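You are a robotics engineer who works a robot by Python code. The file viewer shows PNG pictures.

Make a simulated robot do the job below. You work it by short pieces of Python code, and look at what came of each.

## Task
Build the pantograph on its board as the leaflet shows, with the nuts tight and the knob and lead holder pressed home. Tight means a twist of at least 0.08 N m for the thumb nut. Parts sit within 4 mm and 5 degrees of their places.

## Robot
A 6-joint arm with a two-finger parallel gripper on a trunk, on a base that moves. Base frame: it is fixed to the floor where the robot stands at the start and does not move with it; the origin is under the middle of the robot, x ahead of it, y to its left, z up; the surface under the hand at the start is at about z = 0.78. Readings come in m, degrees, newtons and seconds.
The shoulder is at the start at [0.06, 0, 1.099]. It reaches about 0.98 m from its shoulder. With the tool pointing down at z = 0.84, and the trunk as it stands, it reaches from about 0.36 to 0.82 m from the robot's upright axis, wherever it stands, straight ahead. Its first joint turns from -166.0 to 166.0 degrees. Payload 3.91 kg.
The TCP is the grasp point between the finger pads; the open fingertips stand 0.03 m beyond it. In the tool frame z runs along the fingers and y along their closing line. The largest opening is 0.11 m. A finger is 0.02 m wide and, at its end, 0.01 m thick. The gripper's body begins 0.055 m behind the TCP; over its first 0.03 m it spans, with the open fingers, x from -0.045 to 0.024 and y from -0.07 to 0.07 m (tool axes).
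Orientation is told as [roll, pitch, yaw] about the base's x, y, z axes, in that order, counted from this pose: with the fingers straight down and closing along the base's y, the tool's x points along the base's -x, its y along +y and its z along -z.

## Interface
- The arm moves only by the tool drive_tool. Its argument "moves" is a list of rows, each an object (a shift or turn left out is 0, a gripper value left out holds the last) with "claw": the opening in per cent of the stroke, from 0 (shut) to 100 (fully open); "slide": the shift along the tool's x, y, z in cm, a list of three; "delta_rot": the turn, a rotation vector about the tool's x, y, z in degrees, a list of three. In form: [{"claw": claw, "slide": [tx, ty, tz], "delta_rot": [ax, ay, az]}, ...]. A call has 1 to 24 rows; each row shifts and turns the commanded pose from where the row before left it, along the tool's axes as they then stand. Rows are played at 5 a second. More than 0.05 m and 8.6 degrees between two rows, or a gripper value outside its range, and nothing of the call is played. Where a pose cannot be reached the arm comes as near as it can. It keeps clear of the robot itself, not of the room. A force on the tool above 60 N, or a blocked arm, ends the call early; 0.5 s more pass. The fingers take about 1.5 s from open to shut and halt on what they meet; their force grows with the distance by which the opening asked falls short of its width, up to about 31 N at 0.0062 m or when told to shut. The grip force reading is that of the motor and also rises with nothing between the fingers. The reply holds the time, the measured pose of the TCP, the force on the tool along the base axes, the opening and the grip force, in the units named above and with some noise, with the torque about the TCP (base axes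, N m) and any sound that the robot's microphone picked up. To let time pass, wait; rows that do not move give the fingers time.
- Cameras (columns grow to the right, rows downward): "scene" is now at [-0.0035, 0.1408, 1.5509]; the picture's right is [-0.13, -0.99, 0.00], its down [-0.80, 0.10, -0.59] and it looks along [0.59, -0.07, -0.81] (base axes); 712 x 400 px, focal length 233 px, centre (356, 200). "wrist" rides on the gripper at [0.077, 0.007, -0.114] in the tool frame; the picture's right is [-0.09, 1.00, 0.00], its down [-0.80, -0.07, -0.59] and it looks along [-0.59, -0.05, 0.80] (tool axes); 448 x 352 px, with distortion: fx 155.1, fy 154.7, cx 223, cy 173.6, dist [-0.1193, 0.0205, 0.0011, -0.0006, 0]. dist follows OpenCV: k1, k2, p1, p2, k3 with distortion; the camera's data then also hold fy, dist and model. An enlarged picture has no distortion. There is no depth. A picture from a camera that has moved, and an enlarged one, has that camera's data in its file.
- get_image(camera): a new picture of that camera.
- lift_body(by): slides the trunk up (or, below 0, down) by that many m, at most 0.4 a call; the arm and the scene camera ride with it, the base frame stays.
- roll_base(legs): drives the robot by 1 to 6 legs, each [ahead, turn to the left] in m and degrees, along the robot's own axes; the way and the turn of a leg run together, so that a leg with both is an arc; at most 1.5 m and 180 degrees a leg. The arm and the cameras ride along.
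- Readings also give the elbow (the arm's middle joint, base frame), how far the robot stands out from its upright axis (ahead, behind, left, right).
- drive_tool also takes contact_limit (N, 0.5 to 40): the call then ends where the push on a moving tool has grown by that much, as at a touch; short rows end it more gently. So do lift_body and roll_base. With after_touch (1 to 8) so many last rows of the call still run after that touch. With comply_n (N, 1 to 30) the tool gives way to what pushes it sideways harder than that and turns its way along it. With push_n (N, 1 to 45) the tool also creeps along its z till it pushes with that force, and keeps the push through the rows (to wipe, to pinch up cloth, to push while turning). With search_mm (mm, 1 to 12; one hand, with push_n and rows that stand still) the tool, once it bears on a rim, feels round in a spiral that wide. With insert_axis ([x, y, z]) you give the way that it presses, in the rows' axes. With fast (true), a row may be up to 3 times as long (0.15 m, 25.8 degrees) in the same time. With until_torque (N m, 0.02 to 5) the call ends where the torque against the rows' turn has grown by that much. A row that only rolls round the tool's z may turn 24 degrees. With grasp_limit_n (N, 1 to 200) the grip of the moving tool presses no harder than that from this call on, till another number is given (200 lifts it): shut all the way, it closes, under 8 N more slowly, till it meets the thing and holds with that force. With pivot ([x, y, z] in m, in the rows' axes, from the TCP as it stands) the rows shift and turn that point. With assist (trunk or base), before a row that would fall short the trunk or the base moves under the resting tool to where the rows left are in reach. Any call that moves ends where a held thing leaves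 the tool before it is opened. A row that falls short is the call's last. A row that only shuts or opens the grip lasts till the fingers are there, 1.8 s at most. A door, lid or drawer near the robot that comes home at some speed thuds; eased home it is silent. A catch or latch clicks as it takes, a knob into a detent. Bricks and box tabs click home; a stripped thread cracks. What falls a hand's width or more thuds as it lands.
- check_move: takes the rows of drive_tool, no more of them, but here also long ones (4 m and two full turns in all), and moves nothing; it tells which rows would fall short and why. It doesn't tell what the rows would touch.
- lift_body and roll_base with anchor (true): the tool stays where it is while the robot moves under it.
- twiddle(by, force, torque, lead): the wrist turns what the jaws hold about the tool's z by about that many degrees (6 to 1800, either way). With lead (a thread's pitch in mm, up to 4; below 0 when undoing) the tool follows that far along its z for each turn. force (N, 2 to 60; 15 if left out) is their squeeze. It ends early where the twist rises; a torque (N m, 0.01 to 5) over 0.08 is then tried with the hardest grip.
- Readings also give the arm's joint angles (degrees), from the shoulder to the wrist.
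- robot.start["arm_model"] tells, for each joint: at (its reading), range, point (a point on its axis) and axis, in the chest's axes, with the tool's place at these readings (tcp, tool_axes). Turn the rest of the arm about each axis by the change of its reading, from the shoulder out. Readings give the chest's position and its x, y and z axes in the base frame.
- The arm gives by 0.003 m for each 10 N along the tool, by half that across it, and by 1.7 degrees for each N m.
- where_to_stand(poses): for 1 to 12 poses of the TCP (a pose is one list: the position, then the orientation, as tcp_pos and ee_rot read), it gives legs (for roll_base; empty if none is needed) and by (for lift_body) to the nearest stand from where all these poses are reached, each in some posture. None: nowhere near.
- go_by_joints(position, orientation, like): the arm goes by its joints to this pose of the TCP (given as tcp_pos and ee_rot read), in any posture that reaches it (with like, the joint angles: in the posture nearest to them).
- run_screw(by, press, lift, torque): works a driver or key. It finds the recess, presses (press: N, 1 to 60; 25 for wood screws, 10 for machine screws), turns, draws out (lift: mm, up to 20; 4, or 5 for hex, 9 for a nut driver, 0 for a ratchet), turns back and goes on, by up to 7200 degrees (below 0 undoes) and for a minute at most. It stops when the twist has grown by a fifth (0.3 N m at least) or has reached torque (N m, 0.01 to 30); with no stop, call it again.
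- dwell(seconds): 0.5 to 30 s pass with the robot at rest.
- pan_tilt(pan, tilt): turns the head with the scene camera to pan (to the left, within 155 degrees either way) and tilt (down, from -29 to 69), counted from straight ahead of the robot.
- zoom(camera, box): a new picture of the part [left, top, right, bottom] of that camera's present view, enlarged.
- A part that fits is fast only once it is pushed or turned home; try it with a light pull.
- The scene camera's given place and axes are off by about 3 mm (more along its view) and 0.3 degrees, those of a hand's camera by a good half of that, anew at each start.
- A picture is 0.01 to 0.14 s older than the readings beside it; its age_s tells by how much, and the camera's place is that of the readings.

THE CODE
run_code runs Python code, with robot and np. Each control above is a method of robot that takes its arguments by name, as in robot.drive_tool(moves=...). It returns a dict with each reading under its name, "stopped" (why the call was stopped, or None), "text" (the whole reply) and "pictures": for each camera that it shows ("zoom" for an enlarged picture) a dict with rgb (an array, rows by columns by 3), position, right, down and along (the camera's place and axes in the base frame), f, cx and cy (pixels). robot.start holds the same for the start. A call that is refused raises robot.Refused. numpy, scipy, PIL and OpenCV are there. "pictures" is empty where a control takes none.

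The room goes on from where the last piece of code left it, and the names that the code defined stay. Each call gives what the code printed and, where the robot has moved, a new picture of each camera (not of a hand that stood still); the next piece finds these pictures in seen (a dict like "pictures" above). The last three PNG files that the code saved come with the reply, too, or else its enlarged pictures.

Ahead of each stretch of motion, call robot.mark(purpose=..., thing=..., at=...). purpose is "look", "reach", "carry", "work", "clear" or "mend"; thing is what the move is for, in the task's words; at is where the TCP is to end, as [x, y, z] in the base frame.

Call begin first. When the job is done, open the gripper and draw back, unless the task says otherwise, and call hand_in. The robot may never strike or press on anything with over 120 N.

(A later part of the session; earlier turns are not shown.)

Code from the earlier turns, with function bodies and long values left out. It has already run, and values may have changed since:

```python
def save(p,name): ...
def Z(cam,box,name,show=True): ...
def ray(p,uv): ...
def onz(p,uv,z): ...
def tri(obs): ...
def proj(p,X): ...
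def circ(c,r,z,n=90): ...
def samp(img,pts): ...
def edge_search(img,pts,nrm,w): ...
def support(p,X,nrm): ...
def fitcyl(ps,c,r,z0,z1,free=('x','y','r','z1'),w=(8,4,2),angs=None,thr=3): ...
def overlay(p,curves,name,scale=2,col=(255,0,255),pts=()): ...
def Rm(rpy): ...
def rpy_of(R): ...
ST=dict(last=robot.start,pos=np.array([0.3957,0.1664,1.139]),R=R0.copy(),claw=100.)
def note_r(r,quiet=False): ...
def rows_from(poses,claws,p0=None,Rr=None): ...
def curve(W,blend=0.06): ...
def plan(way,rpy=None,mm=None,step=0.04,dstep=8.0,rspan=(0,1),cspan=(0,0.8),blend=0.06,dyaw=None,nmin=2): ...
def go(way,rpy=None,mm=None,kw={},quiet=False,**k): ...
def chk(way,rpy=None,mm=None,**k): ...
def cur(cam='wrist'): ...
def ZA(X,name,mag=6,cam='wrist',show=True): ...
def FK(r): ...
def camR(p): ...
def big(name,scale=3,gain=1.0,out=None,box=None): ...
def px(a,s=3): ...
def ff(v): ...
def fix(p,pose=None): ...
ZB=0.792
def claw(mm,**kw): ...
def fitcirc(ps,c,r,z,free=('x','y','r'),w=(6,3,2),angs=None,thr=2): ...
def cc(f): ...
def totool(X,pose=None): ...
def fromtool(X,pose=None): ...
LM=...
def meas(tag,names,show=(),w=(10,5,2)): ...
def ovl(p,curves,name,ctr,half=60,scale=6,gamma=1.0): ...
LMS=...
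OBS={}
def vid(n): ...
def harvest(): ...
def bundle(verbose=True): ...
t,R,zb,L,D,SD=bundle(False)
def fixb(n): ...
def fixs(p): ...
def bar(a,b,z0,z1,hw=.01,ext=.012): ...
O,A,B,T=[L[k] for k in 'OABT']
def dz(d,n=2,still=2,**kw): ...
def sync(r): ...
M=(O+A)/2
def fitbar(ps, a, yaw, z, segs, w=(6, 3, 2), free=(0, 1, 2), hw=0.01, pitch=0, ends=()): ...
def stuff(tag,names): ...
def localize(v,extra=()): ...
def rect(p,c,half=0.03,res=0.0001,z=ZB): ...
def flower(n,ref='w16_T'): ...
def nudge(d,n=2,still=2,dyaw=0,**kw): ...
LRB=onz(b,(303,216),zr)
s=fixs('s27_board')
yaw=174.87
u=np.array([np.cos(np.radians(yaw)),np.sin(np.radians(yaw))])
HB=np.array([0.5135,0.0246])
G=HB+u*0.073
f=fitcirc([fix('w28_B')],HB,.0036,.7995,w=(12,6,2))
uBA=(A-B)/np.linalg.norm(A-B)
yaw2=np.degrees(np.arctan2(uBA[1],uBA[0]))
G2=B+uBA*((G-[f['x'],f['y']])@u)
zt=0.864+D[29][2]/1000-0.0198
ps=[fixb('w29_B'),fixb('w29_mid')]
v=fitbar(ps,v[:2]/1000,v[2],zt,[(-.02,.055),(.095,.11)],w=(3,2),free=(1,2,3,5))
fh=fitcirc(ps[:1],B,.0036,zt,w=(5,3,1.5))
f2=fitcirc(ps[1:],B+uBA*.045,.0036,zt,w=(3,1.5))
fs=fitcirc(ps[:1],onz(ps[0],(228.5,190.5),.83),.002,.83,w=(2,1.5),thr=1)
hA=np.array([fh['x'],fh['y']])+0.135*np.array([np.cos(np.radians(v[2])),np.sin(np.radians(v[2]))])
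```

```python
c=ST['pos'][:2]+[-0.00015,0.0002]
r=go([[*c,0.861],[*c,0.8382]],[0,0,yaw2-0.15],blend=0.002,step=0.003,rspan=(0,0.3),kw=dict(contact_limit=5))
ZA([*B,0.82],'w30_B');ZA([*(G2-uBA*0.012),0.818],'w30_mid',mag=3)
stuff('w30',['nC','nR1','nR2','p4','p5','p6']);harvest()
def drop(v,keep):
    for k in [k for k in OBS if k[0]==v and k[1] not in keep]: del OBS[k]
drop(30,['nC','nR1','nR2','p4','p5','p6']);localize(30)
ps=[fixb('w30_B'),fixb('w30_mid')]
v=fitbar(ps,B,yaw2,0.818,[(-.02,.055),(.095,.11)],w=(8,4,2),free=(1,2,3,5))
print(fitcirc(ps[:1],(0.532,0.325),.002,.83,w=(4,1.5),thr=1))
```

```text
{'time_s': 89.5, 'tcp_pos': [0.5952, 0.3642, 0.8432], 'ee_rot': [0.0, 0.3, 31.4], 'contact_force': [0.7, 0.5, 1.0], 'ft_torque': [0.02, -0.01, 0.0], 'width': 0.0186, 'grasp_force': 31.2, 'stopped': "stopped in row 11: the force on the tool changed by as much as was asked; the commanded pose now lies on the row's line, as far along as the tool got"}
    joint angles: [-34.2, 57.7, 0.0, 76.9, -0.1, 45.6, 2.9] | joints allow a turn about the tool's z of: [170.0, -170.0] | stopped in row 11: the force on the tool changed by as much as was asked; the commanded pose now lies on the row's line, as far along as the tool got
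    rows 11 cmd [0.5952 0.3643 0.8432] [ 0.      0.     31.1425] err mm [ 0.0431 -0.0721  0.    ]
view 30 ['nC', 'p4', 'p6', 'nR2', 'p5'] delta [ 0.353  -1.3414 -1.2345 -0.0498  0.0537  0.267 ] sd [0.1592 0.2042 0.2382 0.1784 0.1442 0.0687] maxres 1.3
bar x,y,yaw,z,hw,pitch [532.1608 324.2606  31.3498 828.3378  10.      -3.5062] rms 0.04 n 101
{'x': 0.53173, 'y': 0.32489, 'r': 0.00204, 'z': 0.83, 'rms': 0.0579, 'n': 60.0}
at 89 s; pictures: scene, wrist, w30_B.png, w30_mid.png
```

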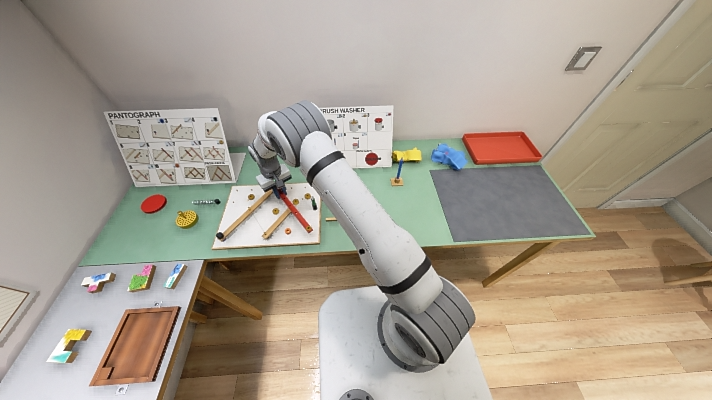

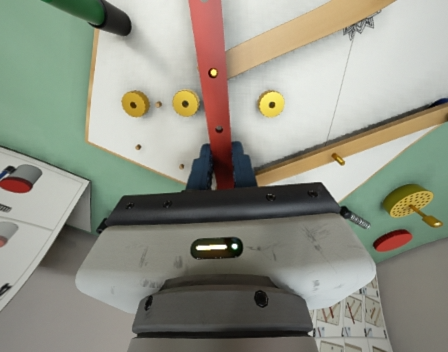

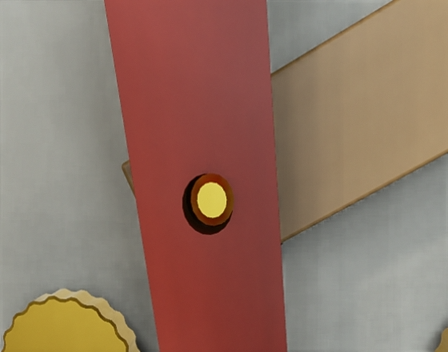

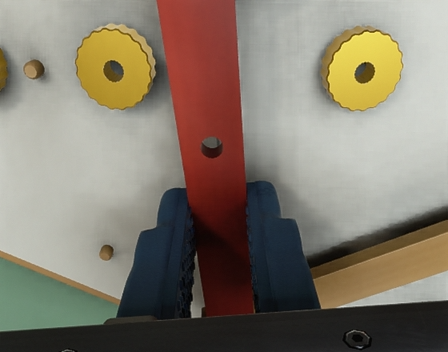

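```python
nBA=np.array([-uBA[1],uBA[0]])
c=ST['pos'][:2]-uBA*0.0016+nBA*0.0006
r=go([[*(ST['pos'][:2]+nBA*0.0006-uBA*0.0003),0.8428],[*c,0.8378]],[0,-3.3,yaw2-0.25],blend=0.0003,step=0.0012,rspan=(0.1,1),kw=dict(contact_limit=8))
ZA([*B,0.82],'w31_B');ZA([*(G2-uBA*0.012),0.818],'w31_mid',mag=3)
stuff('w31',['nC','nR1','nR2','p4','p5','p6']);harvest()
drop(31,['nC','nR1','nR2','p4','p5','p6']);localize(31)
ps=[fixb('w31_B'),fixb('w31_mid')]
v=fitbar(ps,B,yaw2,0.818,[(-.02,.055),(.095,.11)],w=(8,4,2),free=(1,2,3,5))
print(fitcirc(ps[:1],(0.532,0.325),.002,.83,w=(4,1.5),thr=1))
```

```text
{'time_s': 91.2, 'tcp_pos': [0.594, 0.363, 0.8378], 'ee_rot': [0.1, -3.1, 31.2], 'contact_force': [-0.3, 0.3, 2.7], 'ft_torque': [-0.11, 0.02, -0.02], 'width': 0.0186, 'grasp_force': 31.4, 'stopped': None}
    joint angles: [-34.2, 56.5, 0.0, 80.5, -0.2, 39.9, 3.2] | joints allow a turn about the tool's z of: [170.0, -170.0]
    rows 7 cmd [0.5935 0.364  0.8378] [ 0.     -3.3    31.0425] err mm [ 0.522  -0.9537  0.    ]
view 31 ['nC', 'nR1', 'p4', 'p6', 'nR2', 'p5'] delta [ 0.1857 -1.5732 -0.2692 -0.0767  0.0938  0.0908] sd [0.1394 0.1645 0.2172 0.1625 0.1344 0.0651] maxres 1.6
bar x,y,yaw,z,hw,pitch [532.1608 325.153   31.1782 819.5324  10.       0.3272] rms 0.24 n 103
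{'x': 0.53164, 'y': 0.32524, 'r': 0.00202, 'z': 0.83, 'rms': 0.10078, 'n': 60.0}
at 91 s; pictures: scene, wrist, w31_B.png, w31_mid.png
```

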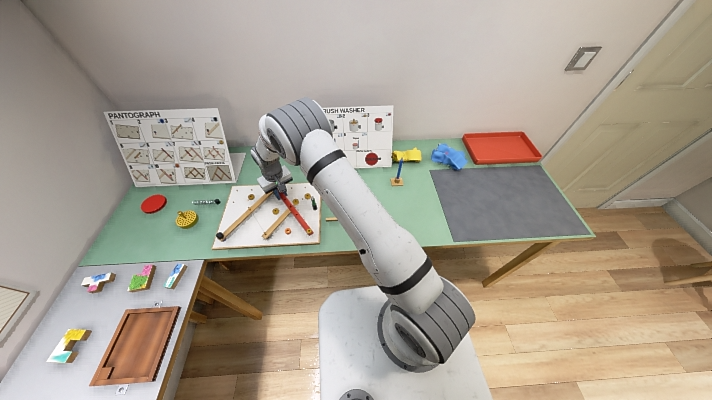

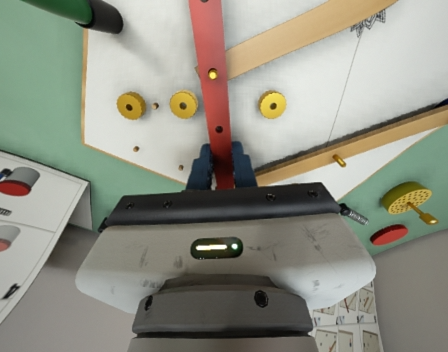

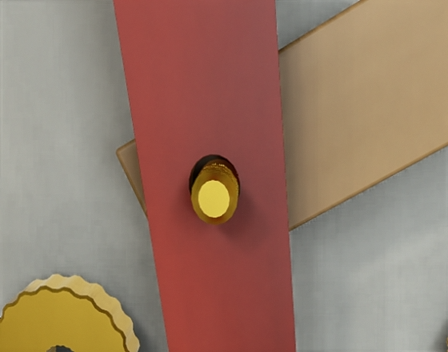

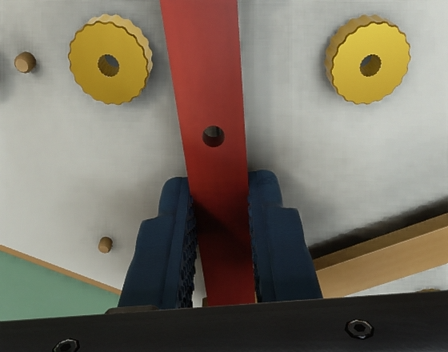

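```python
robot.mark(purpose='clear',thing='long red bar',at=[*ST['pos'][:2],0.93])
claw(34)
SR1=np.array([0.4472,0.0818]);yaw=-3.77;u=np.array([np.cos(np.radians(yaw)),np.sin(np.radians(yaw))]);G=SR1+u*0.070
robot.mark(purpose='reach',thing='short red bar',at=[*G,0.819])
r=go([[*ST['pos'][:2],0.93],[*G,0.93],[*G,0.862]],[0,0,yaw],blend=0.045,step=0.035,rspan=(0.2,0.9))
ZA([*SR1,0.799],'w32_B',show=False);ZA([*(G-u*0.01),0.799],'w32_mid',mag=3)
ps=[fix('w32_B'),fix('w32_mid')]
v=fitbar(ps,SR1,yaw,0.799,[(-.008,.13)],ends=(-.012,),w=(12,6,3,2))
f=fitcirc(ps[:1],v[:2]/1000,.0036,.799,w=(8,4,2));print(f)
Z('scene',[208,180,326,246],'s32_board',False);s=fixs('s32_board')
for k,c in dict(M=M,T=T).items():
    f=fitcyl([s],c,.003,.811,.829,w=(2.5,1.5,1),free=('x','y'));print('stud',k,(np.array([f['x'],f['y']])-c)*1000,f['rms'])
E=2*B-A
overlay(s,bar(A,E,.811,.818)[1:]+[circ(c,.002,.83) for c in (A,B,M,T)],'a',2)
```

```text
{'time_s': 92.0, 'tcp_pos': [0.5935, 0.3627, 0.8366], 'ee_rot': [0.0, -3.1, 31.2], 'contact_force': [0.3, 0.1, -1.0], 'ft_torque': [0.0, 0.0, -0.03], 'width': 0.0343, 'grasp_force': 0.1, 'stopped': None}
    mean force: [0.23, 0.19, 1.24] | joint angles: [-34.2, 56.6, 0.0, 80.5, -0.2, 39.8, 3.2] | joints allow a turn about the tool's z of: [170.0, -170.0]
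{'time_s': 95.5, 'tcp_pos': [0.5171, 0.075, 0.8596], 'ee_rot': [0.1, -0.2, -3.8], 'contact_force': [0.5, -0.7, 0.5], 'ft_torque': [0.01, -0.02, 0.01], 'width': 0.0343, 'grasp_force': 0.0, 'stopped': None}
    joint angles: [-9.3, 38.5, 0.0, 117.8, 0.1, 23.5, 12.9] | joints allow a turn about the tool's z of: [160.0, -180.0]
    rows 16 cmd [0.517  0.0772 0.862 ] [ 0.    0.   -3.77] err mm [ 0.0515 -2.1974 -2.4   ]
bar x,y,yaw,z,hw,pitch [447.6491  83.1223  -3.8603 799.      10.       0.    ] rms 0.43 n 177
{'x': 0.44803, 'y': 0.08314, 'r': 0.00383, 'z': 0.799, 'rms': 0.26083, 'n': 60.0}
stud M [-0.2797 -0.587 ] 0.02146
stud T [-0.0886 -0.4698] 0.06957
at 96 s; pictures: scene, wrist, w32_mid.png, a.png
```

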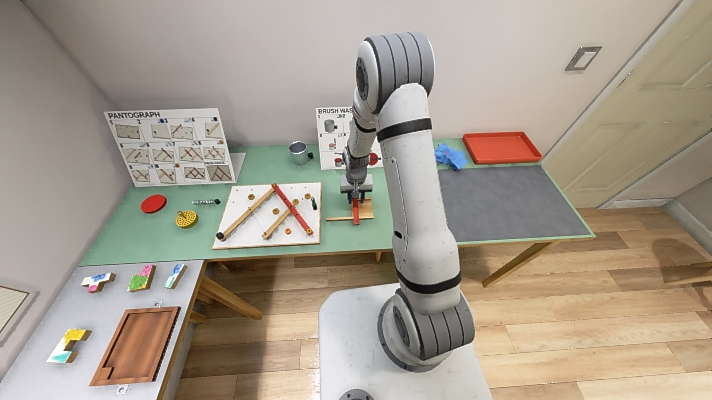

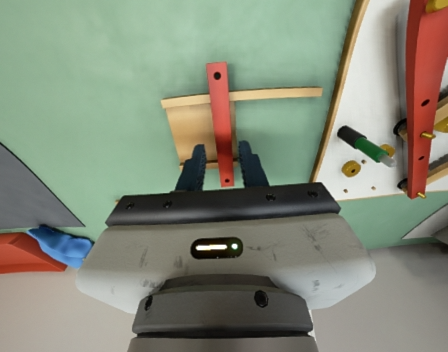

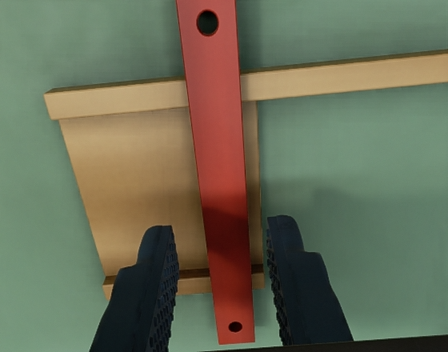

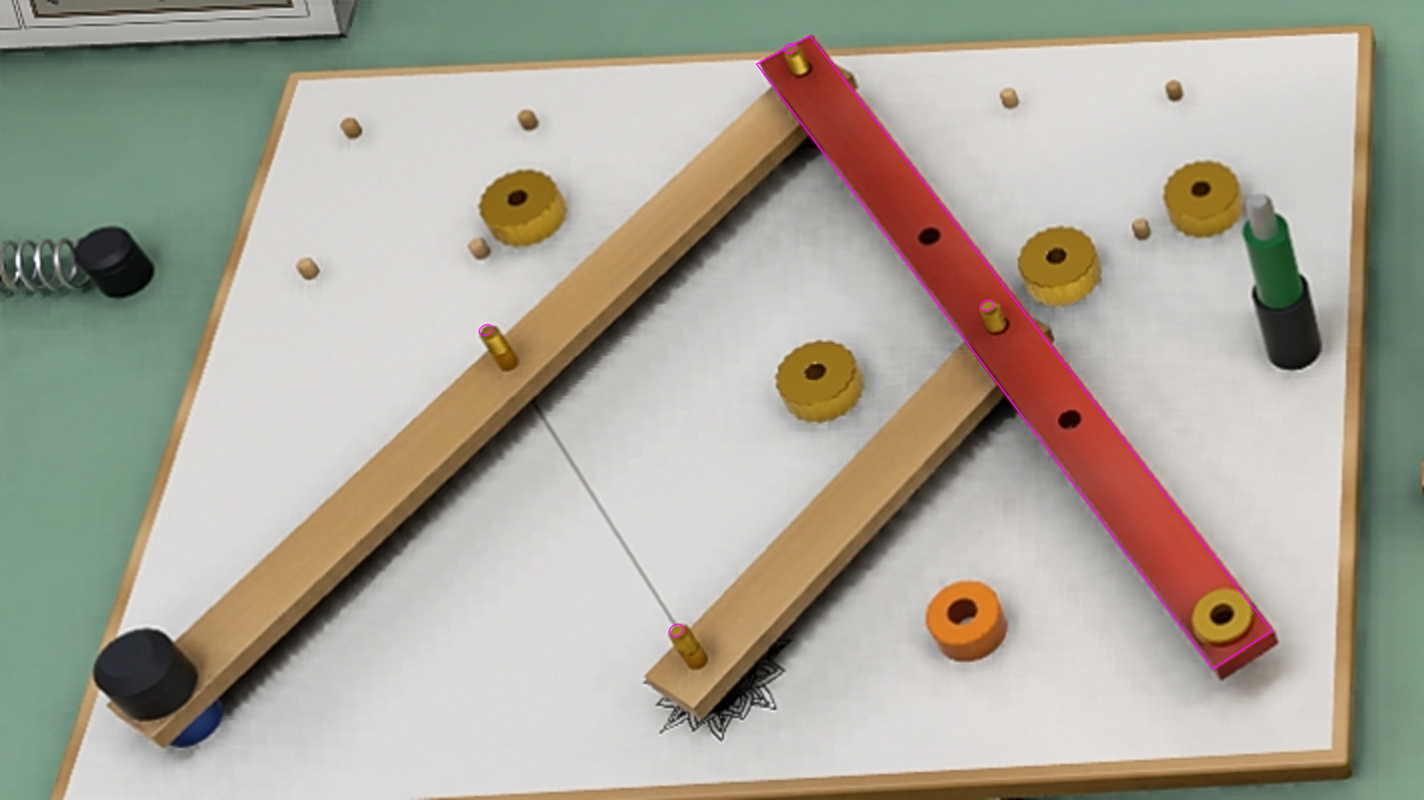

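```python
ST['pos']=ST['pos']+[0,-0.0012,-0.0015]
HB=np.array([0.4478,0.0819]);yaw=-3.86;u=np.array([np.cos(np.radians(yaw)),np.sin(np.radians(yaw))]);G=HB+u*0.070
r=go([[*G,0.84],[*G,0.8195]],[0,0,yaw],step=0.012)
ZA([*HB,0.799],'w33_B',show=False)
f=fitcirc([fix('w33_B')],HB,.0036,.799,w=(12,6,2));print(f)
assert np.hypot(f['x']-HB[0],f['y']-HB[1])<0.003
claw(0)
sT=T+[0,-0.0005];sM=M+[-0.0002,-0.0006]
uTM=(sM-sT)/np.linalg.norm(sM-sT);yaw2=np.degrees(np.arctan2(uTM[1],uTM[0]));G2=sT+uTM*((G-[f['x'],f['y']])@u);print(G2,yaw2,np.linalg.norm(sM-sT))
robot.mark(purpose='carry',thing='short red bar',at=[*G2,0.838])
r=go([[*G,0.93],[*G2,0.93],[*G2,0.863]],[0,0,yaw2-0.1],blend=0.045,step=0.035,rspan=(0.15,0.85))
ZA([*T,0.84],'w34_T');ZA([*(G2-uTM*0.012),0.843],'w34_mid',mag=3)
stuff('w34',['nC','o','nR1','nR2']);harvest();drop(34,['nC','o','nR2']);localize(34);localize(34,[flower('w34_T')])
zt=0.863+D[34][2]/1000-0.0203
ps=[fixb('w34_T'),fixb('w34_mid')]
v=fitbar(ps,sT,yaw2,zt,[(-.008,.055),(.095,.11)],ends=(-.012,),w=(10,4,2),free=(0,1,2))
v=fitbar(ps,v[:2]/1000,v[2],zt,[(-.008,.055),(.095,.11)],ends=(-.012,),w=(3,2),free=(0,1,2,3,5))
print('stud',fitcirc(ps[:1],sT,.002,.83,w=(3,1.5),thr=1))
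```

```text
{'time_s': 97.0, 'tcp_pos': [0.5171, 0.078, 0.8193], 'ee_rot': [0.1, -0.1, -3.8], 'contact_force': [-1.1, 0.6, -0.4], 'ft_torque': [0.03, 0.01, 0.02], 'width': 0.0343, 'grasp_force': 0.0, 'stopped': None}
    joint angles: [-9.6, 43.9, 0.0, 116.7, 0.2, 19.3, 13.1] | joints allow a turn about the tool's z of: [160.0, -180.0]
    rows 5 cmd [0.5176 0.0772 0.8195] [ 0.    0.   -3.86] err mm [-0.5412  0.8123 -0.2   ]
{'x': 0.44797, 'y': 0.08154, 'r': 0.00379, 'z': 0.799, 'rms': 0.25957, 'n': 60.0}
{'time_s': 97.7, 'tcp_pos': [0.5174, 0.078, 0.819], 'ee_rot': [0.1, -0.1, -3.8], 'contact_force': [0.1, 0.0, 0.6], 'ft_torque': [0.01, 0.0, 0.0], 'width': 0.0193, 'grasp_force': 31.0, 'stopped': None}
    mean force: [-0.16, -0.01, 0.29] | joint angles: [-9.6, 43.9, 0.0, 116.6, 0.2, 19.3, 13.1] | joints allow a turn about the tool's z of: [160.0, -180.0]
[0.4864 0.446 ] 31.26299082799569 0.1347237613983624
{'time_s': 102.0, 'tcp_pos': [0.4862, 0.4457, 0.8615], 'ee_rot': [-0.2, 0.0, 31.3], 'contact_force': [-0.8, -0.1, -0.6], 'ft_torque': [-0.01, 0.0, 0.0], 'width': 0.0193, 'grasp_force': 31.0, 'stopped': None}
    joint angles: [-46.4, 52.1, 0.0, 85.3, -0.3, 42.5, 15.3] | joints allow a turn about the tool's z of: [150.0, -180.0]
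    rows 19 cmd [0.4864 0.446  0.863 ] [ 0.     0.    31.163] err mm [-0.2285 -0.2869 -1.5   ]
view 34 ['nC', 'o', 'nR2'] delta [-0.1506  0.1922 -1.0421  0.003  -0.051   0.0888] sd [0.2766 0.229  0.4291 0.1382 0.1533 0.0701] maxres 1.0
flower shift mm [-0.1 -0.3]
view 34 ['nC', 'o', 'nR2'] delta [-0.3327  0.0247 -1.1717  0.0317 -0.1328  0.1511] sd [0.2284 0.1911 0.3711 0.1371 0.1512 0.0534] maxres 1.2
bar x,y,yaw,z,hw,pitch [426.0013 409.5185  31.247  841.5283  10.       0.    ] rms 0.25 n 104
bar x,y,yaw,z,hw,pitch [426.0036 409.542   31.2659 842.1667  10.       0.2529] rms 0.18 n 104
stud {'x': 0.42657, 'y': 0.4098, 'r': 0.00202, 'z': 0.83, 'rms': 0.01232, 'n': 60.0}
at 102 s; pictures: scene, wrist, w34_T.png, w34_mid.png
```

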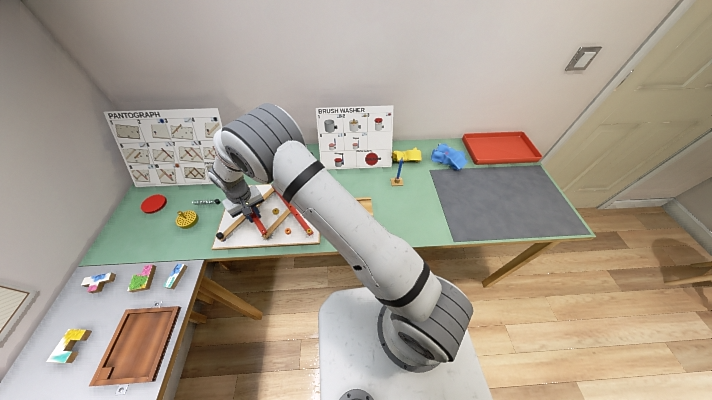

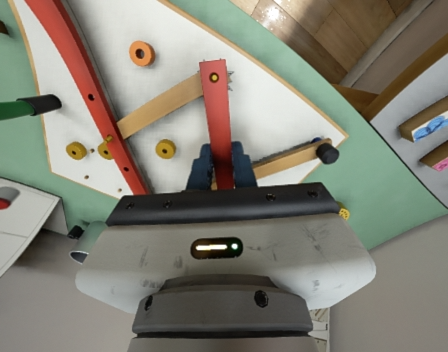

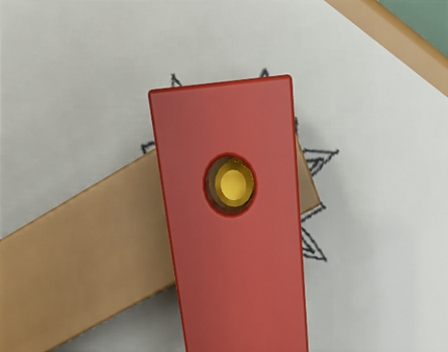

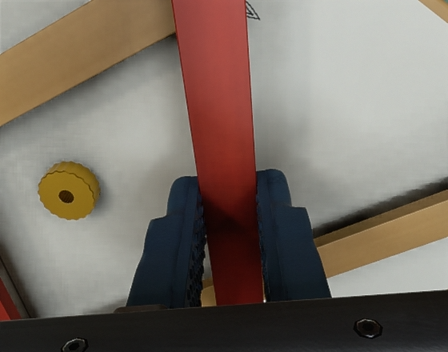

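```python
def look_sr(v,z):
    ZA([*T,z],f'w{v}_T');ZA([*(G2-uTM*0.012),z],f'w{v}_mid',mag=3,show=False)
    stuff(f'w{v}',['nC','o','nR2']);harvest();drop(v,['nC','o','nR2']);localize(v);localize(v,[flower(f'w{v}_T')])
    zt=ST['pos'][2]+D[v][2]/1000-0.0203
    ps=[fixb(f'w{v}_T'),fixb(f'w{v}_mid')]
    b=fitbar(ps,sT,yaw2,zt,[(-.008,.055),(.095,.11)],ends=(-.012,),w=(10,4,2),free=(0,1,2,3,5))
    f=fitcirc(ps[:1],(0.42657,0.4098),.002,.83,w=(3,1.5),thr=1);print('stud',f)
    return b,f
c=ST['pos'][:2]+[0.0005,0.0002]
r=go([[*c,0.8588]],step=0.002,kw=dict(contact_limit=4))
b,f=look_sr(35,0.837)
e=np.array([f['x'],f['y']])-b[:2]/1000;print(e*1000)
if np.linalg.norm(e)<0.0008 and abs(b[2]-yaw2)<0.25 and not r['stopped']:
    c=ST['pos'][:2]+e*0.7;zf=0.8588-(0.8588+D[35][2]/1000-0.0203-0.818)
    r=go([[*c,0.858],[*c,zf]],blend=0.0005,step=0.003,kw=dict(contact_limit=5))
    b,f=look_sr(36,0.82)
```

```text
{'time_s': 103.0, 'tcp_pos': [0.4865, 0.4478, 0.8579], 'ee_rot': [-0.2, 0.0, 31.3], 'contact_force': [-0.3, 0.3, -0.5], 'ft_torque': [0.0, 0.02, 0.0], 'width': 0.0193, 'grasp_force': 31.3, 'stopped': None}
    joint angles: [-46.5, 52.7, 0.0, 85.0, -0.3, 42.4, 15.4] | joints allow a turn about the tool's z of: [150.0, -180.0]
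    rows 3 cmd [0.4869 0.4462 0.8588] [ 0.     0.    31.163] err mm [-0.4285  1.6131 -0.9   ]
view 35 ['nC', 'o'] delta [ 0.1726  1.2007 -0.8071  0.0788  0.0045  0.0276] sd [0.3413 0.2843 0.4197 0.2    0.1821 0.1148] maxres 1.2
flower shift mm [-0.2 -0.3]
view 35 ['nC', 'o'] delta [-0.1433  1.0518 -0.8517  0.1275 -0.0995  0.1469] sd [0.2711 0.2582 0.3931 0.2109 0.1786 0.0867] maxres 1.1
bar x,y,yaw,z,hw,pitch [426.6946 410.8077  31.3088 838.2319  10.       0.5925] rms 0.16 n 105
stud {'x': 0.42661, 'y': 0.40972, 'r': 0.00203, 'z': 0.83, 'rms': 0.01669, 'n': 60.0}
[-0.0846 -1.0877]
at 103 s; pictures: scene, wrist, w35_T.png
```

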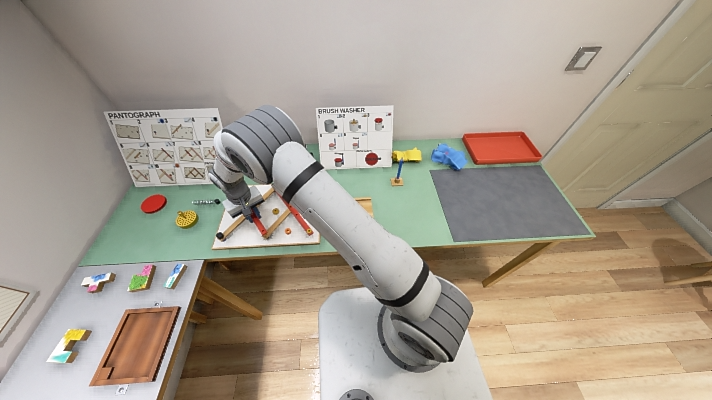

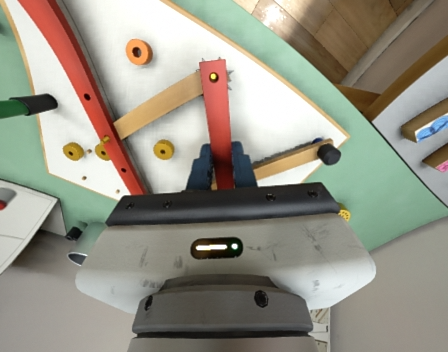

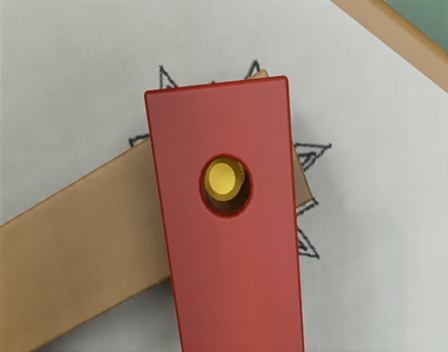

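```python
c=ST['pos'][:2]+[-0.00005,-0.0008]
r=go([[*c,0.8583],[*c,0.8390]],blend=0.0005,step=0.0025,kw=dict(contact_limit=5))
b,f=look_sr(36,0.82)
```

```text
{'time_s': 105.2, 'tcp_pos': [0.4879, 0.4464, 0.846], 'ee_rot': [-0.2, 0.0, 31.3], 'contact_force': [-0.7, 1.0, 0.1], 'ft_torque': [-0.01, -0.01, -0.01], 'width': 0.0193, 'grasp_force': 31.0, 'stopped': "stopped in row 9: the force on the tool changed by as much as was asked; the commanded pose now lies on the row's line, as far along as the tool got"}
    joint angles: [-46.3, 53.7, 0.0, 85.0, -0.3, 41.3, 15.2] | joints allow a turn about the tool's z of: [150.0, -180.0] | stopped in row 9: the force on the tool changed by as much as was asked; the commanded pose now lies on the row's line, as far along as the tool got
    rows 11 cmd [0.4869 0.4454 0.846 ] [ 0.     0.    31.163] err mm [1.0215 1.0131 0.    ]
view 36 ['nC', 'o', 'nR2'] delta [ 0.5276  0.2036  0.4574 -0.028  -0.1279  0.0968] sd [0.2552 0.2094 0.38   0.1364 0.159  0.0712] maxres 0.6
flower shift mm [-0.2 -0.1]
view 36 ['nC', 'o', 'nR2'] delta [ 0.3481  0.1538  0.5269  0.0026 -0.1662  0.1405] sd [0.1967 0.1591 0.3361 0.1337 0.147  0.0528] maxres 0.8
bar x,y,yaw,z,hw,pitch [427.0838 409.066   31.2176 824.7968  10.       1.634 ] rms 0.18 n 106
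stud {'x': 0.42656, 'y': 0.4094, 'r': 0.00203, 'z': 0.83, 'rms': 0.06989, 'n': 60.0}
at 105 s; pictures: scene, wrist, w36_T.png
```

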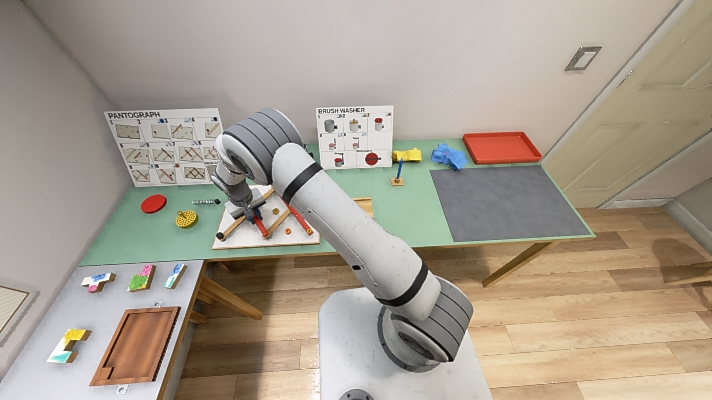

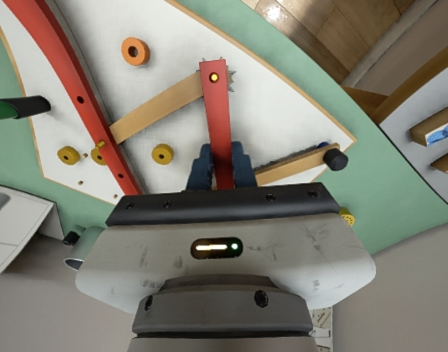

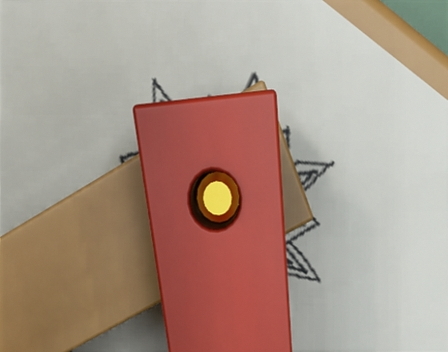

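```python
c=np.array([0.4864,0.4458])
r=go([[*c,0.8458],[*c,0.8380]],[0,1.0,yaw2-0.05],blend=0.0002,step=0.0015,rspan=(0.5,1),kw=dict(contact_limit=6))
b,f=look_sr(37,0.82)
```

```text
{'time_s': 107.2, 'tcp_pos': [0.4856, 0.4465, 0.8402], 'ee_rot': [0.0, 0.7, 31.2], 'contact_force': [1.5, 0.5, 2.4], 'ft_torque': [0.1, -0.23, -0.05], 'width': 0.0193, 'grasp_force': 31.0, 'stopped': None}
    joint angles: [-46.2, 54.6, 0.0, 84.4, 0.3, 41.7, 14.9] | joints allow a turn about the tool's z of: [150.0, -180.0]
    rows 8 cmd [0.4864 0.4458 0.838 ] [ 0.     1.    31.213] err mm [-0.8  0.7  2.2]
view 37 ['nC', 'o', 'nR2'] delta [ 0.2814  0.0115  1.5259  0.0855 -0.0868 -0.0658] sd [0.2463 0.2081 0.4016 0.1425 0.1542 0.0717] maxres 1.5
flower shift mm [-0.1 -0.2]
view 37 ['nC', 'o', 'nR2'] delta [ 0.1454 -0.1045  1.4608  0.1137 -0.1513 -0.0172] sd [0.1794 0.1494 0.3696 0.1446 0.1456 0.0515] maxres 1.5
bar x,y,yaw,z,hw,pitch [425.9891 409.1777  31.1233 818.8619  10.       0.662 ] rms 0.26 n 104
stud {'x': 0.42654, 'y': 0.40953, 'r': 0.00203, 'z': 0.83, 'rms': 0.06531, 'n': 60.0}
at 107 s; pictures: scene, wrist, w37_T.png
```

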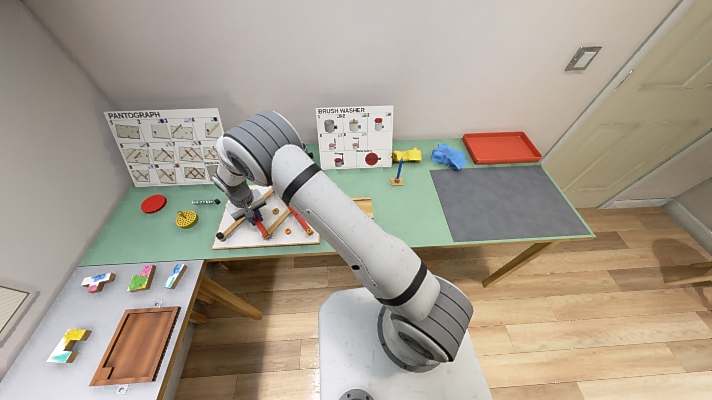

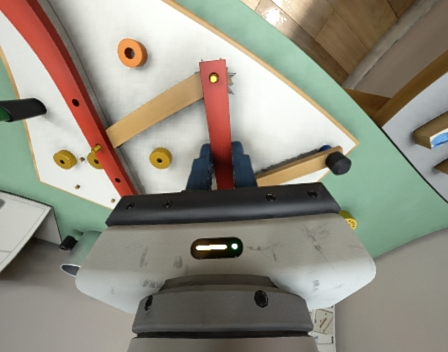

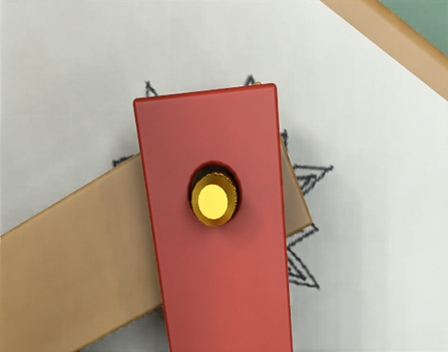

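```python
p=fixb('w16_A');sA=A+[-.0003,-.0006];dv=(p['position'][:2]-sA);dv/=np.linalg.norm(dv)
zz=np.arange(0.811,0.831,0.00005);X=np.stack([np.full_like(zz,sA[0]+dv[0]*.003),np.full_like(zz,sA[1]+dv[1]*.003),zz],1)
g=samp(p['rgb'].astype(float),proj(p,X))[:,1]
from scipy.signal import find_peaks
print('thread marks',zz[find_peaks(-g,prominence=8)[0]]*1000)
LH=np.array([0.5297,0.2352]);s=fixs('s32_board')
prof=lambda c,lv:[circ(c,r_,z) for r_,z in lv]
lv=[(.0075,ZB),(.0075,.824),(.006,.857),(.0035,.857),(.0035,.869),(.002,.871)]
ovl(s,prof(LH,lv),'a',[*LH,0.83],55,8)
ovl(fixb('w9_lead'),prof(LH,lv),'b',[*LH,0.83],220,2)
robot.mark(purpose='clear',thing='short red bar',at=[*ST['pos'][:2],0.87])
claw(38)
c=np.array(LMS['nC'][0])
robot.mark(purpose='reach',thing='thumb nut',at=[*c,0.8255])
r=go([[*ST['pos'][:2],0.872],[*c,0.872],[*c,0.8255]],[0,0,31.2],blend=0.02,step=0.018)
stuff('w38',['nC','o','nR2','p5']);harvest();drop(38,['nC','o','nR2','p5']);localize(38)
p=fix('w38_nC');f=fitcyl([p],c,.0126,ZB,ZB+.0098,w=(10,5,2),free=('x','y','r'));print(f);overlay(p,cc(f),'c',2)
```

```text
thread marks [811.85 820.1  821.3  822.3  823.3  824.3  825.3  826.3  827.25 828.25]
{'time_s': 107.9, 'tcp_pos': [0.4863, 0.4453, 0.8382], 'ee_rot': [0.0, 1.1, 31.1], 'contact_force': [0.1, -0.3, 0.0], 'ft_torque': [-0.03, 0.0, -0.03], 'width': 0.0382, 'grasp_force': 0.2, 'stopped': None}
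    mean force: [0.55, 0.11, 0.81] | joint angles: [-46.3, 54.8, 0.0, 84.2, 0.3, 42.1, 14.9] | joints allow a turn about the tool's z of: [150.0, -180.0]
{'time_s': 110.3, 'tcp_pos': [0.5329, 0.3852, 0.8252], 'ee_rot': [-0.1, 0.3, 31.2], 'contact_force': [-0.7, 0.3, 0.7], 'ft_torque': [-0.03, -0.05, 0.04], 'width': 0.0382, 'grasp_force': 0.0, 'stopped': None}
    joint angles: [-39.2, 55.4, 0.0, 85.7, 0.1, 39.2, 7.9] | joints allow a turn about the tool's z of: [160.0, -180.0]
    rows 10 cmd [0.533  0.3861 0.8255] [ 0.   0.  31.2] err mm [-0.1295 -0.9228 -0.3   ]
view 38 ['nC', 'o', 'nR2', 'p5'] delta [ 0.7812 -0.2671 -0.5299  0.0241  0.0821 -0.0242] sd [0.1531 0.1193 0.2408 0.147  0.1396 0.0457] maxres 0.9
{'x': 0.5325, 'y': 0.38661, 'r': 0.01261, 'z0': 0.792, 'z1': 0.8018, 'rms': 0.63548}
at 110 s; pictures: scene, wrist, a.png, b.png, c.png
```

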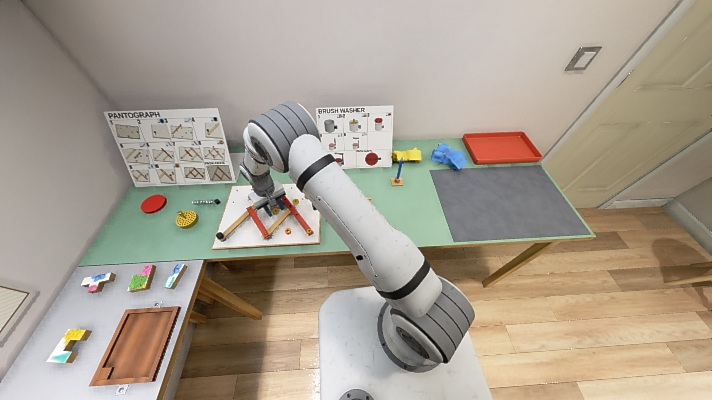

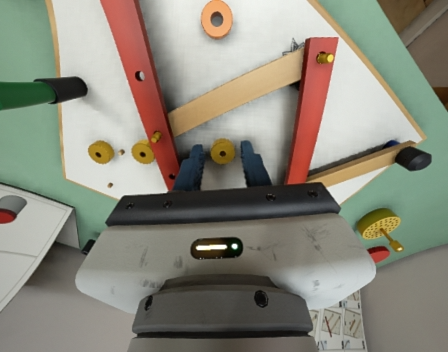

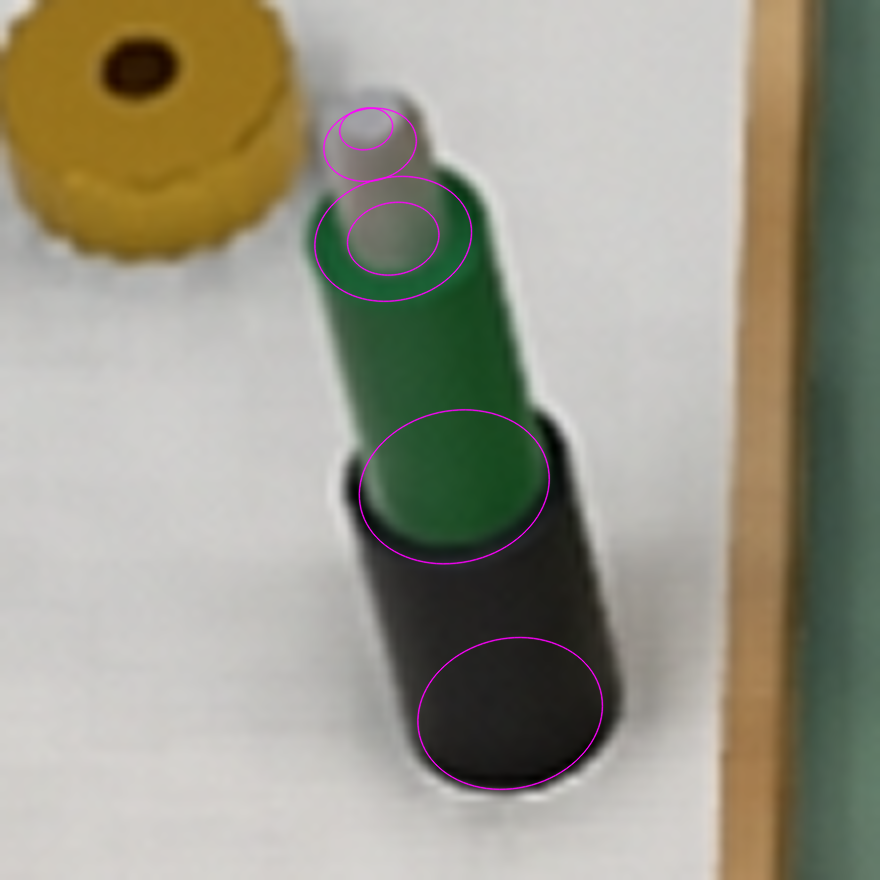

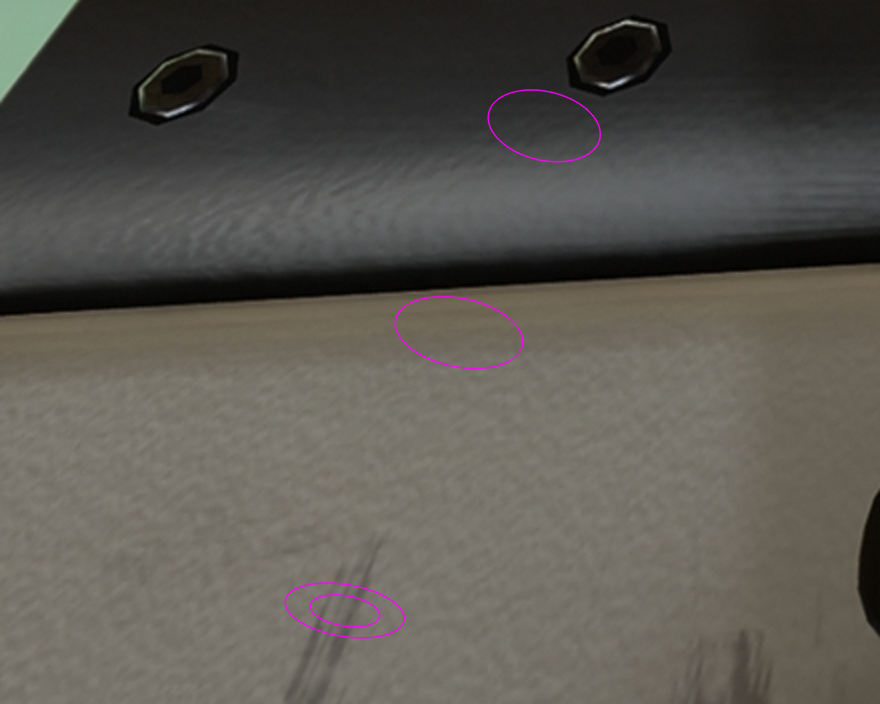

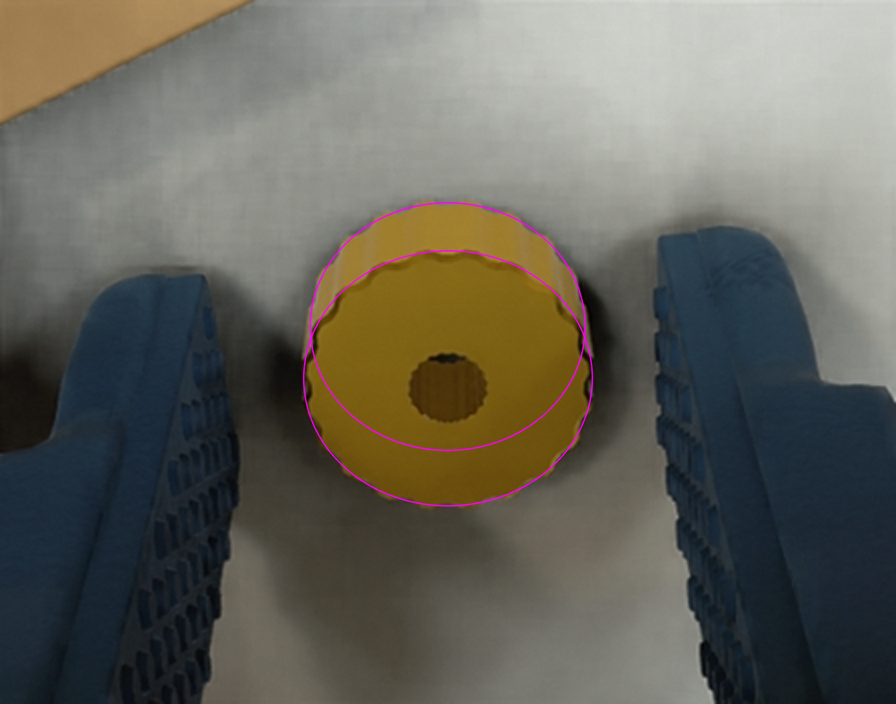

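```python
ZA([*(T*0.6+M*0.4),0.818],'w38_sr',mag=2.5,show=False);ZA([*T,0.825],'w38_sT',show=False);ZA([*B,0.825],'w38_sB',show=False);ZA([*LH,0.815],'w38_lead',mag=4,show=False);ZA([*O,0.815],'w38_kn',show=False)
sT=np.array([0.42655,0.4095]);sB=np.array([0.5318,0.3251])
overlay(fixb('w38_sr'),bar(sT,sM,.811,.818)+[circ(sT,.002,.83)],'a',2)
ovl(fixb('w38_kn'),[circ(O,.011,.8115),circ(O,.011,.827)]+bar(O,A,.804,.811),'b',[*O,.815],170,3)
print(fitcirc([fixb('w38_sT')],sT,.002,.83,w=(4,2),thr=1),fitcirc([fixb('w38_sB')],sB,.002,.83,w=(4,2),thr=1))
claw(0)
hn=0.8255+D[38][2]/1000-ZB;print('TCP over nut bottom',hn)
robot.mark(purpose='carry',thing='thumb nut',at=[*sT,0.83+hn])
r=go([[*c,0.878],[*sT,0.878],[*sT,0.83+hn+0.004]],blend=0.02,step=0.018)
```

```text
{'x': 0.42644, 'y': 0.40936, 'r': 0.00201, 'z': 0.83, 'rms': 0.0802, 'n': 60.0} {'x': 0.53171, 'y': 0.32498, 'r': 0.00203, 'z': 0.83, 'rms': 0.1917, 'n': 60.0}
{'time_s': 111.1, 'tcp_pos': [0.5329, 0.3873, 0.826], 'ee_rot': [-0.3, -0.2, 31.1], 'contact_force': [-0.9, -0.3, -0.3], 'ft_torque': [0.01, -0.03, -0.01], 'width': 0.0237, 'grasp_force': 30.6, 'stopped': None}
    mean force: [0.09, 0.25, 0.43] | joint angles: [-39.3, 55.1, 0.0, 86.1, -0.5, 38.8, 8.5] | joints allow a turn about the tool's z of: [160.0, -180.0]
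TCP over nut bottom 0.03297012977335023
{'time_s': 114.0, 'tcp_pos': [0.426, 0.4091, 0.8688], 'ee_rot': [0.0, 0.2, 31.3], 'contact_force': [0.4, -0.4, -0.1], 'ft_torque': [0.01, 0.01, 0.0], 'width': 0.0237, 'grasp_force': 30.5, 'stopped': None}
    joint angles: [-48.1, 44.7, 0.0, 100.6, 0.1, 34.9, 16.8] | joints allow a turn about the tool's z of: [150.0, -190.0]
    rows 12 cmd [0.4265 0.4095 0.867 ] [ 0.   0.  31.2] err mm [-0.55   -0.4     1.8299]
at 114 s; pictures: scene, wrist, a.png, b.png
```

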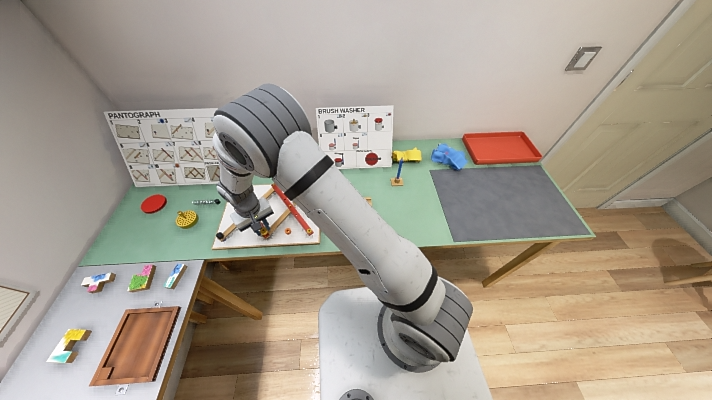

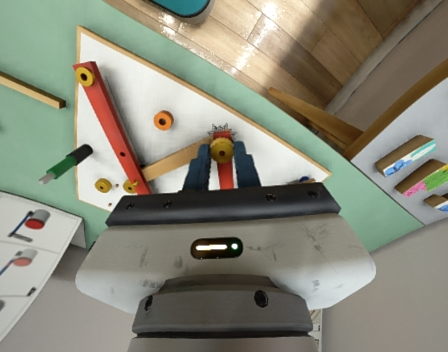

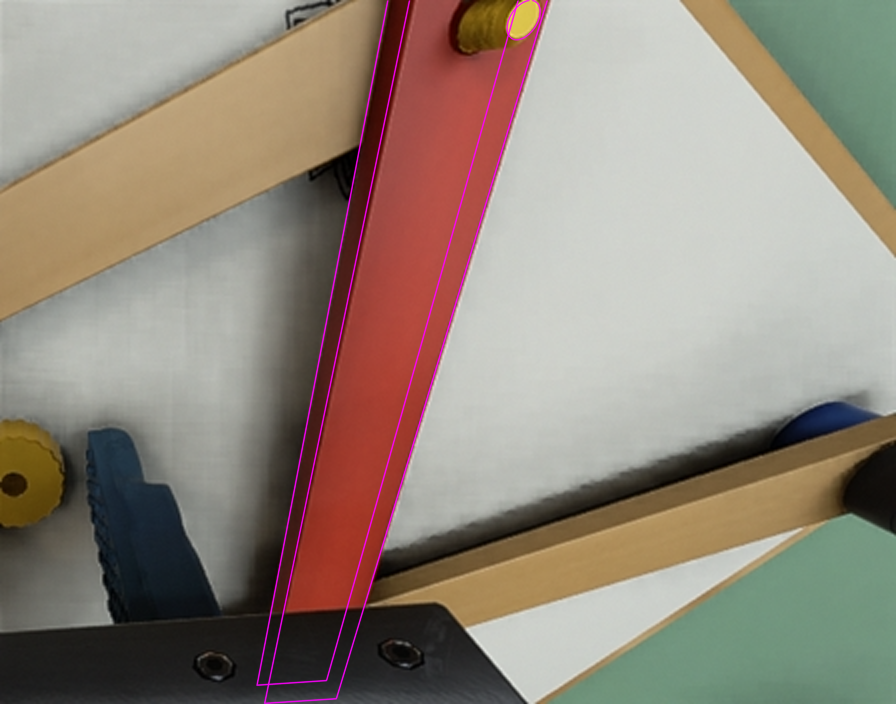

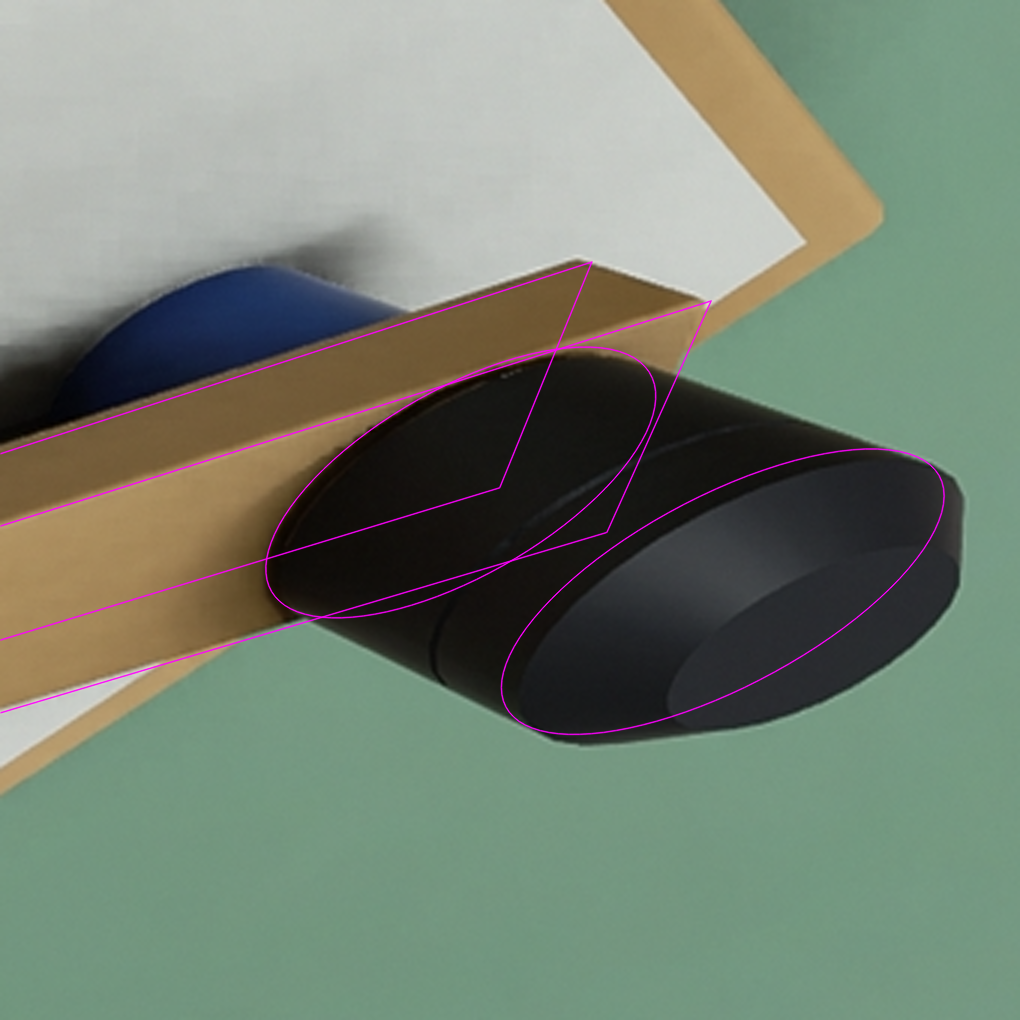

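```python
LMS['nC'][5]=38
sT=np.array([0.42648,0.4094]);sB=np.array([0.53172,0.3250])
def nutpos(v,name=None):
    z0=ST['pos'][2]+D[v][2]/1000-hn
    ZA([*ST['pos'][:2],z0],f'w{v}_nut',show=False);p=fixb(f'w{v}_nut')
    c=ST['pos'][:2]+D[v][:2]/1000
    f=fitcyl([p],c,.0126,z0,z0+.0098,w=(8,4,2),free=('x','y','r'));fh=fitcirc([p],(f['x'],f['y']),.0033,z0+.010,w=(4,2),thr=1)
    print('nut',f,'\nhole',fh);overlay(p,cc(f)+cc(fh),name or f'w{v}_nut',2)
    return np.array([f['x'],f['y'],z0])
ZA([*T,0.80],'w39_fl',show=False)
stuff('w39',['o','nR2']);harvest();drop(39,['o','nR2']);localize(39);localize(39,[flower('w39_fl')])
n=nutpos(39);print('err mm',(sT-n[:2])*1000,n[2])
ZA([*E,0.82],'w39_E');ZA([*LH,0.83],'w39_lead',show=False)
```

```text
view 39 ['o', 'nR2'] delta [ 0.0112 -0.8284  0.2271 -0.0529 -0.0134 -0.0438] sd [0.2915 0.2895 0.7517 0.1816 0.1636 0.0709] maxres 0.8
flower shift mm [-0.1  0.3]
view 39 ['o', 'nR2'] delta [-0.1491 -0.6996  0.7641 -0.0334  0.0686 -0.0474] sd [0.2176 0.2547 0.4646 0.1624 0.1421 0.0602] maxres 0.8
nut {'x': 0.42528, 'y': 0.40828, 'r': 0.01244, 'z0': 0.83476, 'z1': 0.84456, 'rms': 0.71796} 
hole {'x': 0.42565, 'y': 0.40838, 'r': 0.00339, 'z': 0.84476, 'rms': 0.17283, 'n': 60.0}
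err mm [1.2  1.12] 0.8347641380126655
at 114 s; pictures: w39_nut.png, w39_E.png
```

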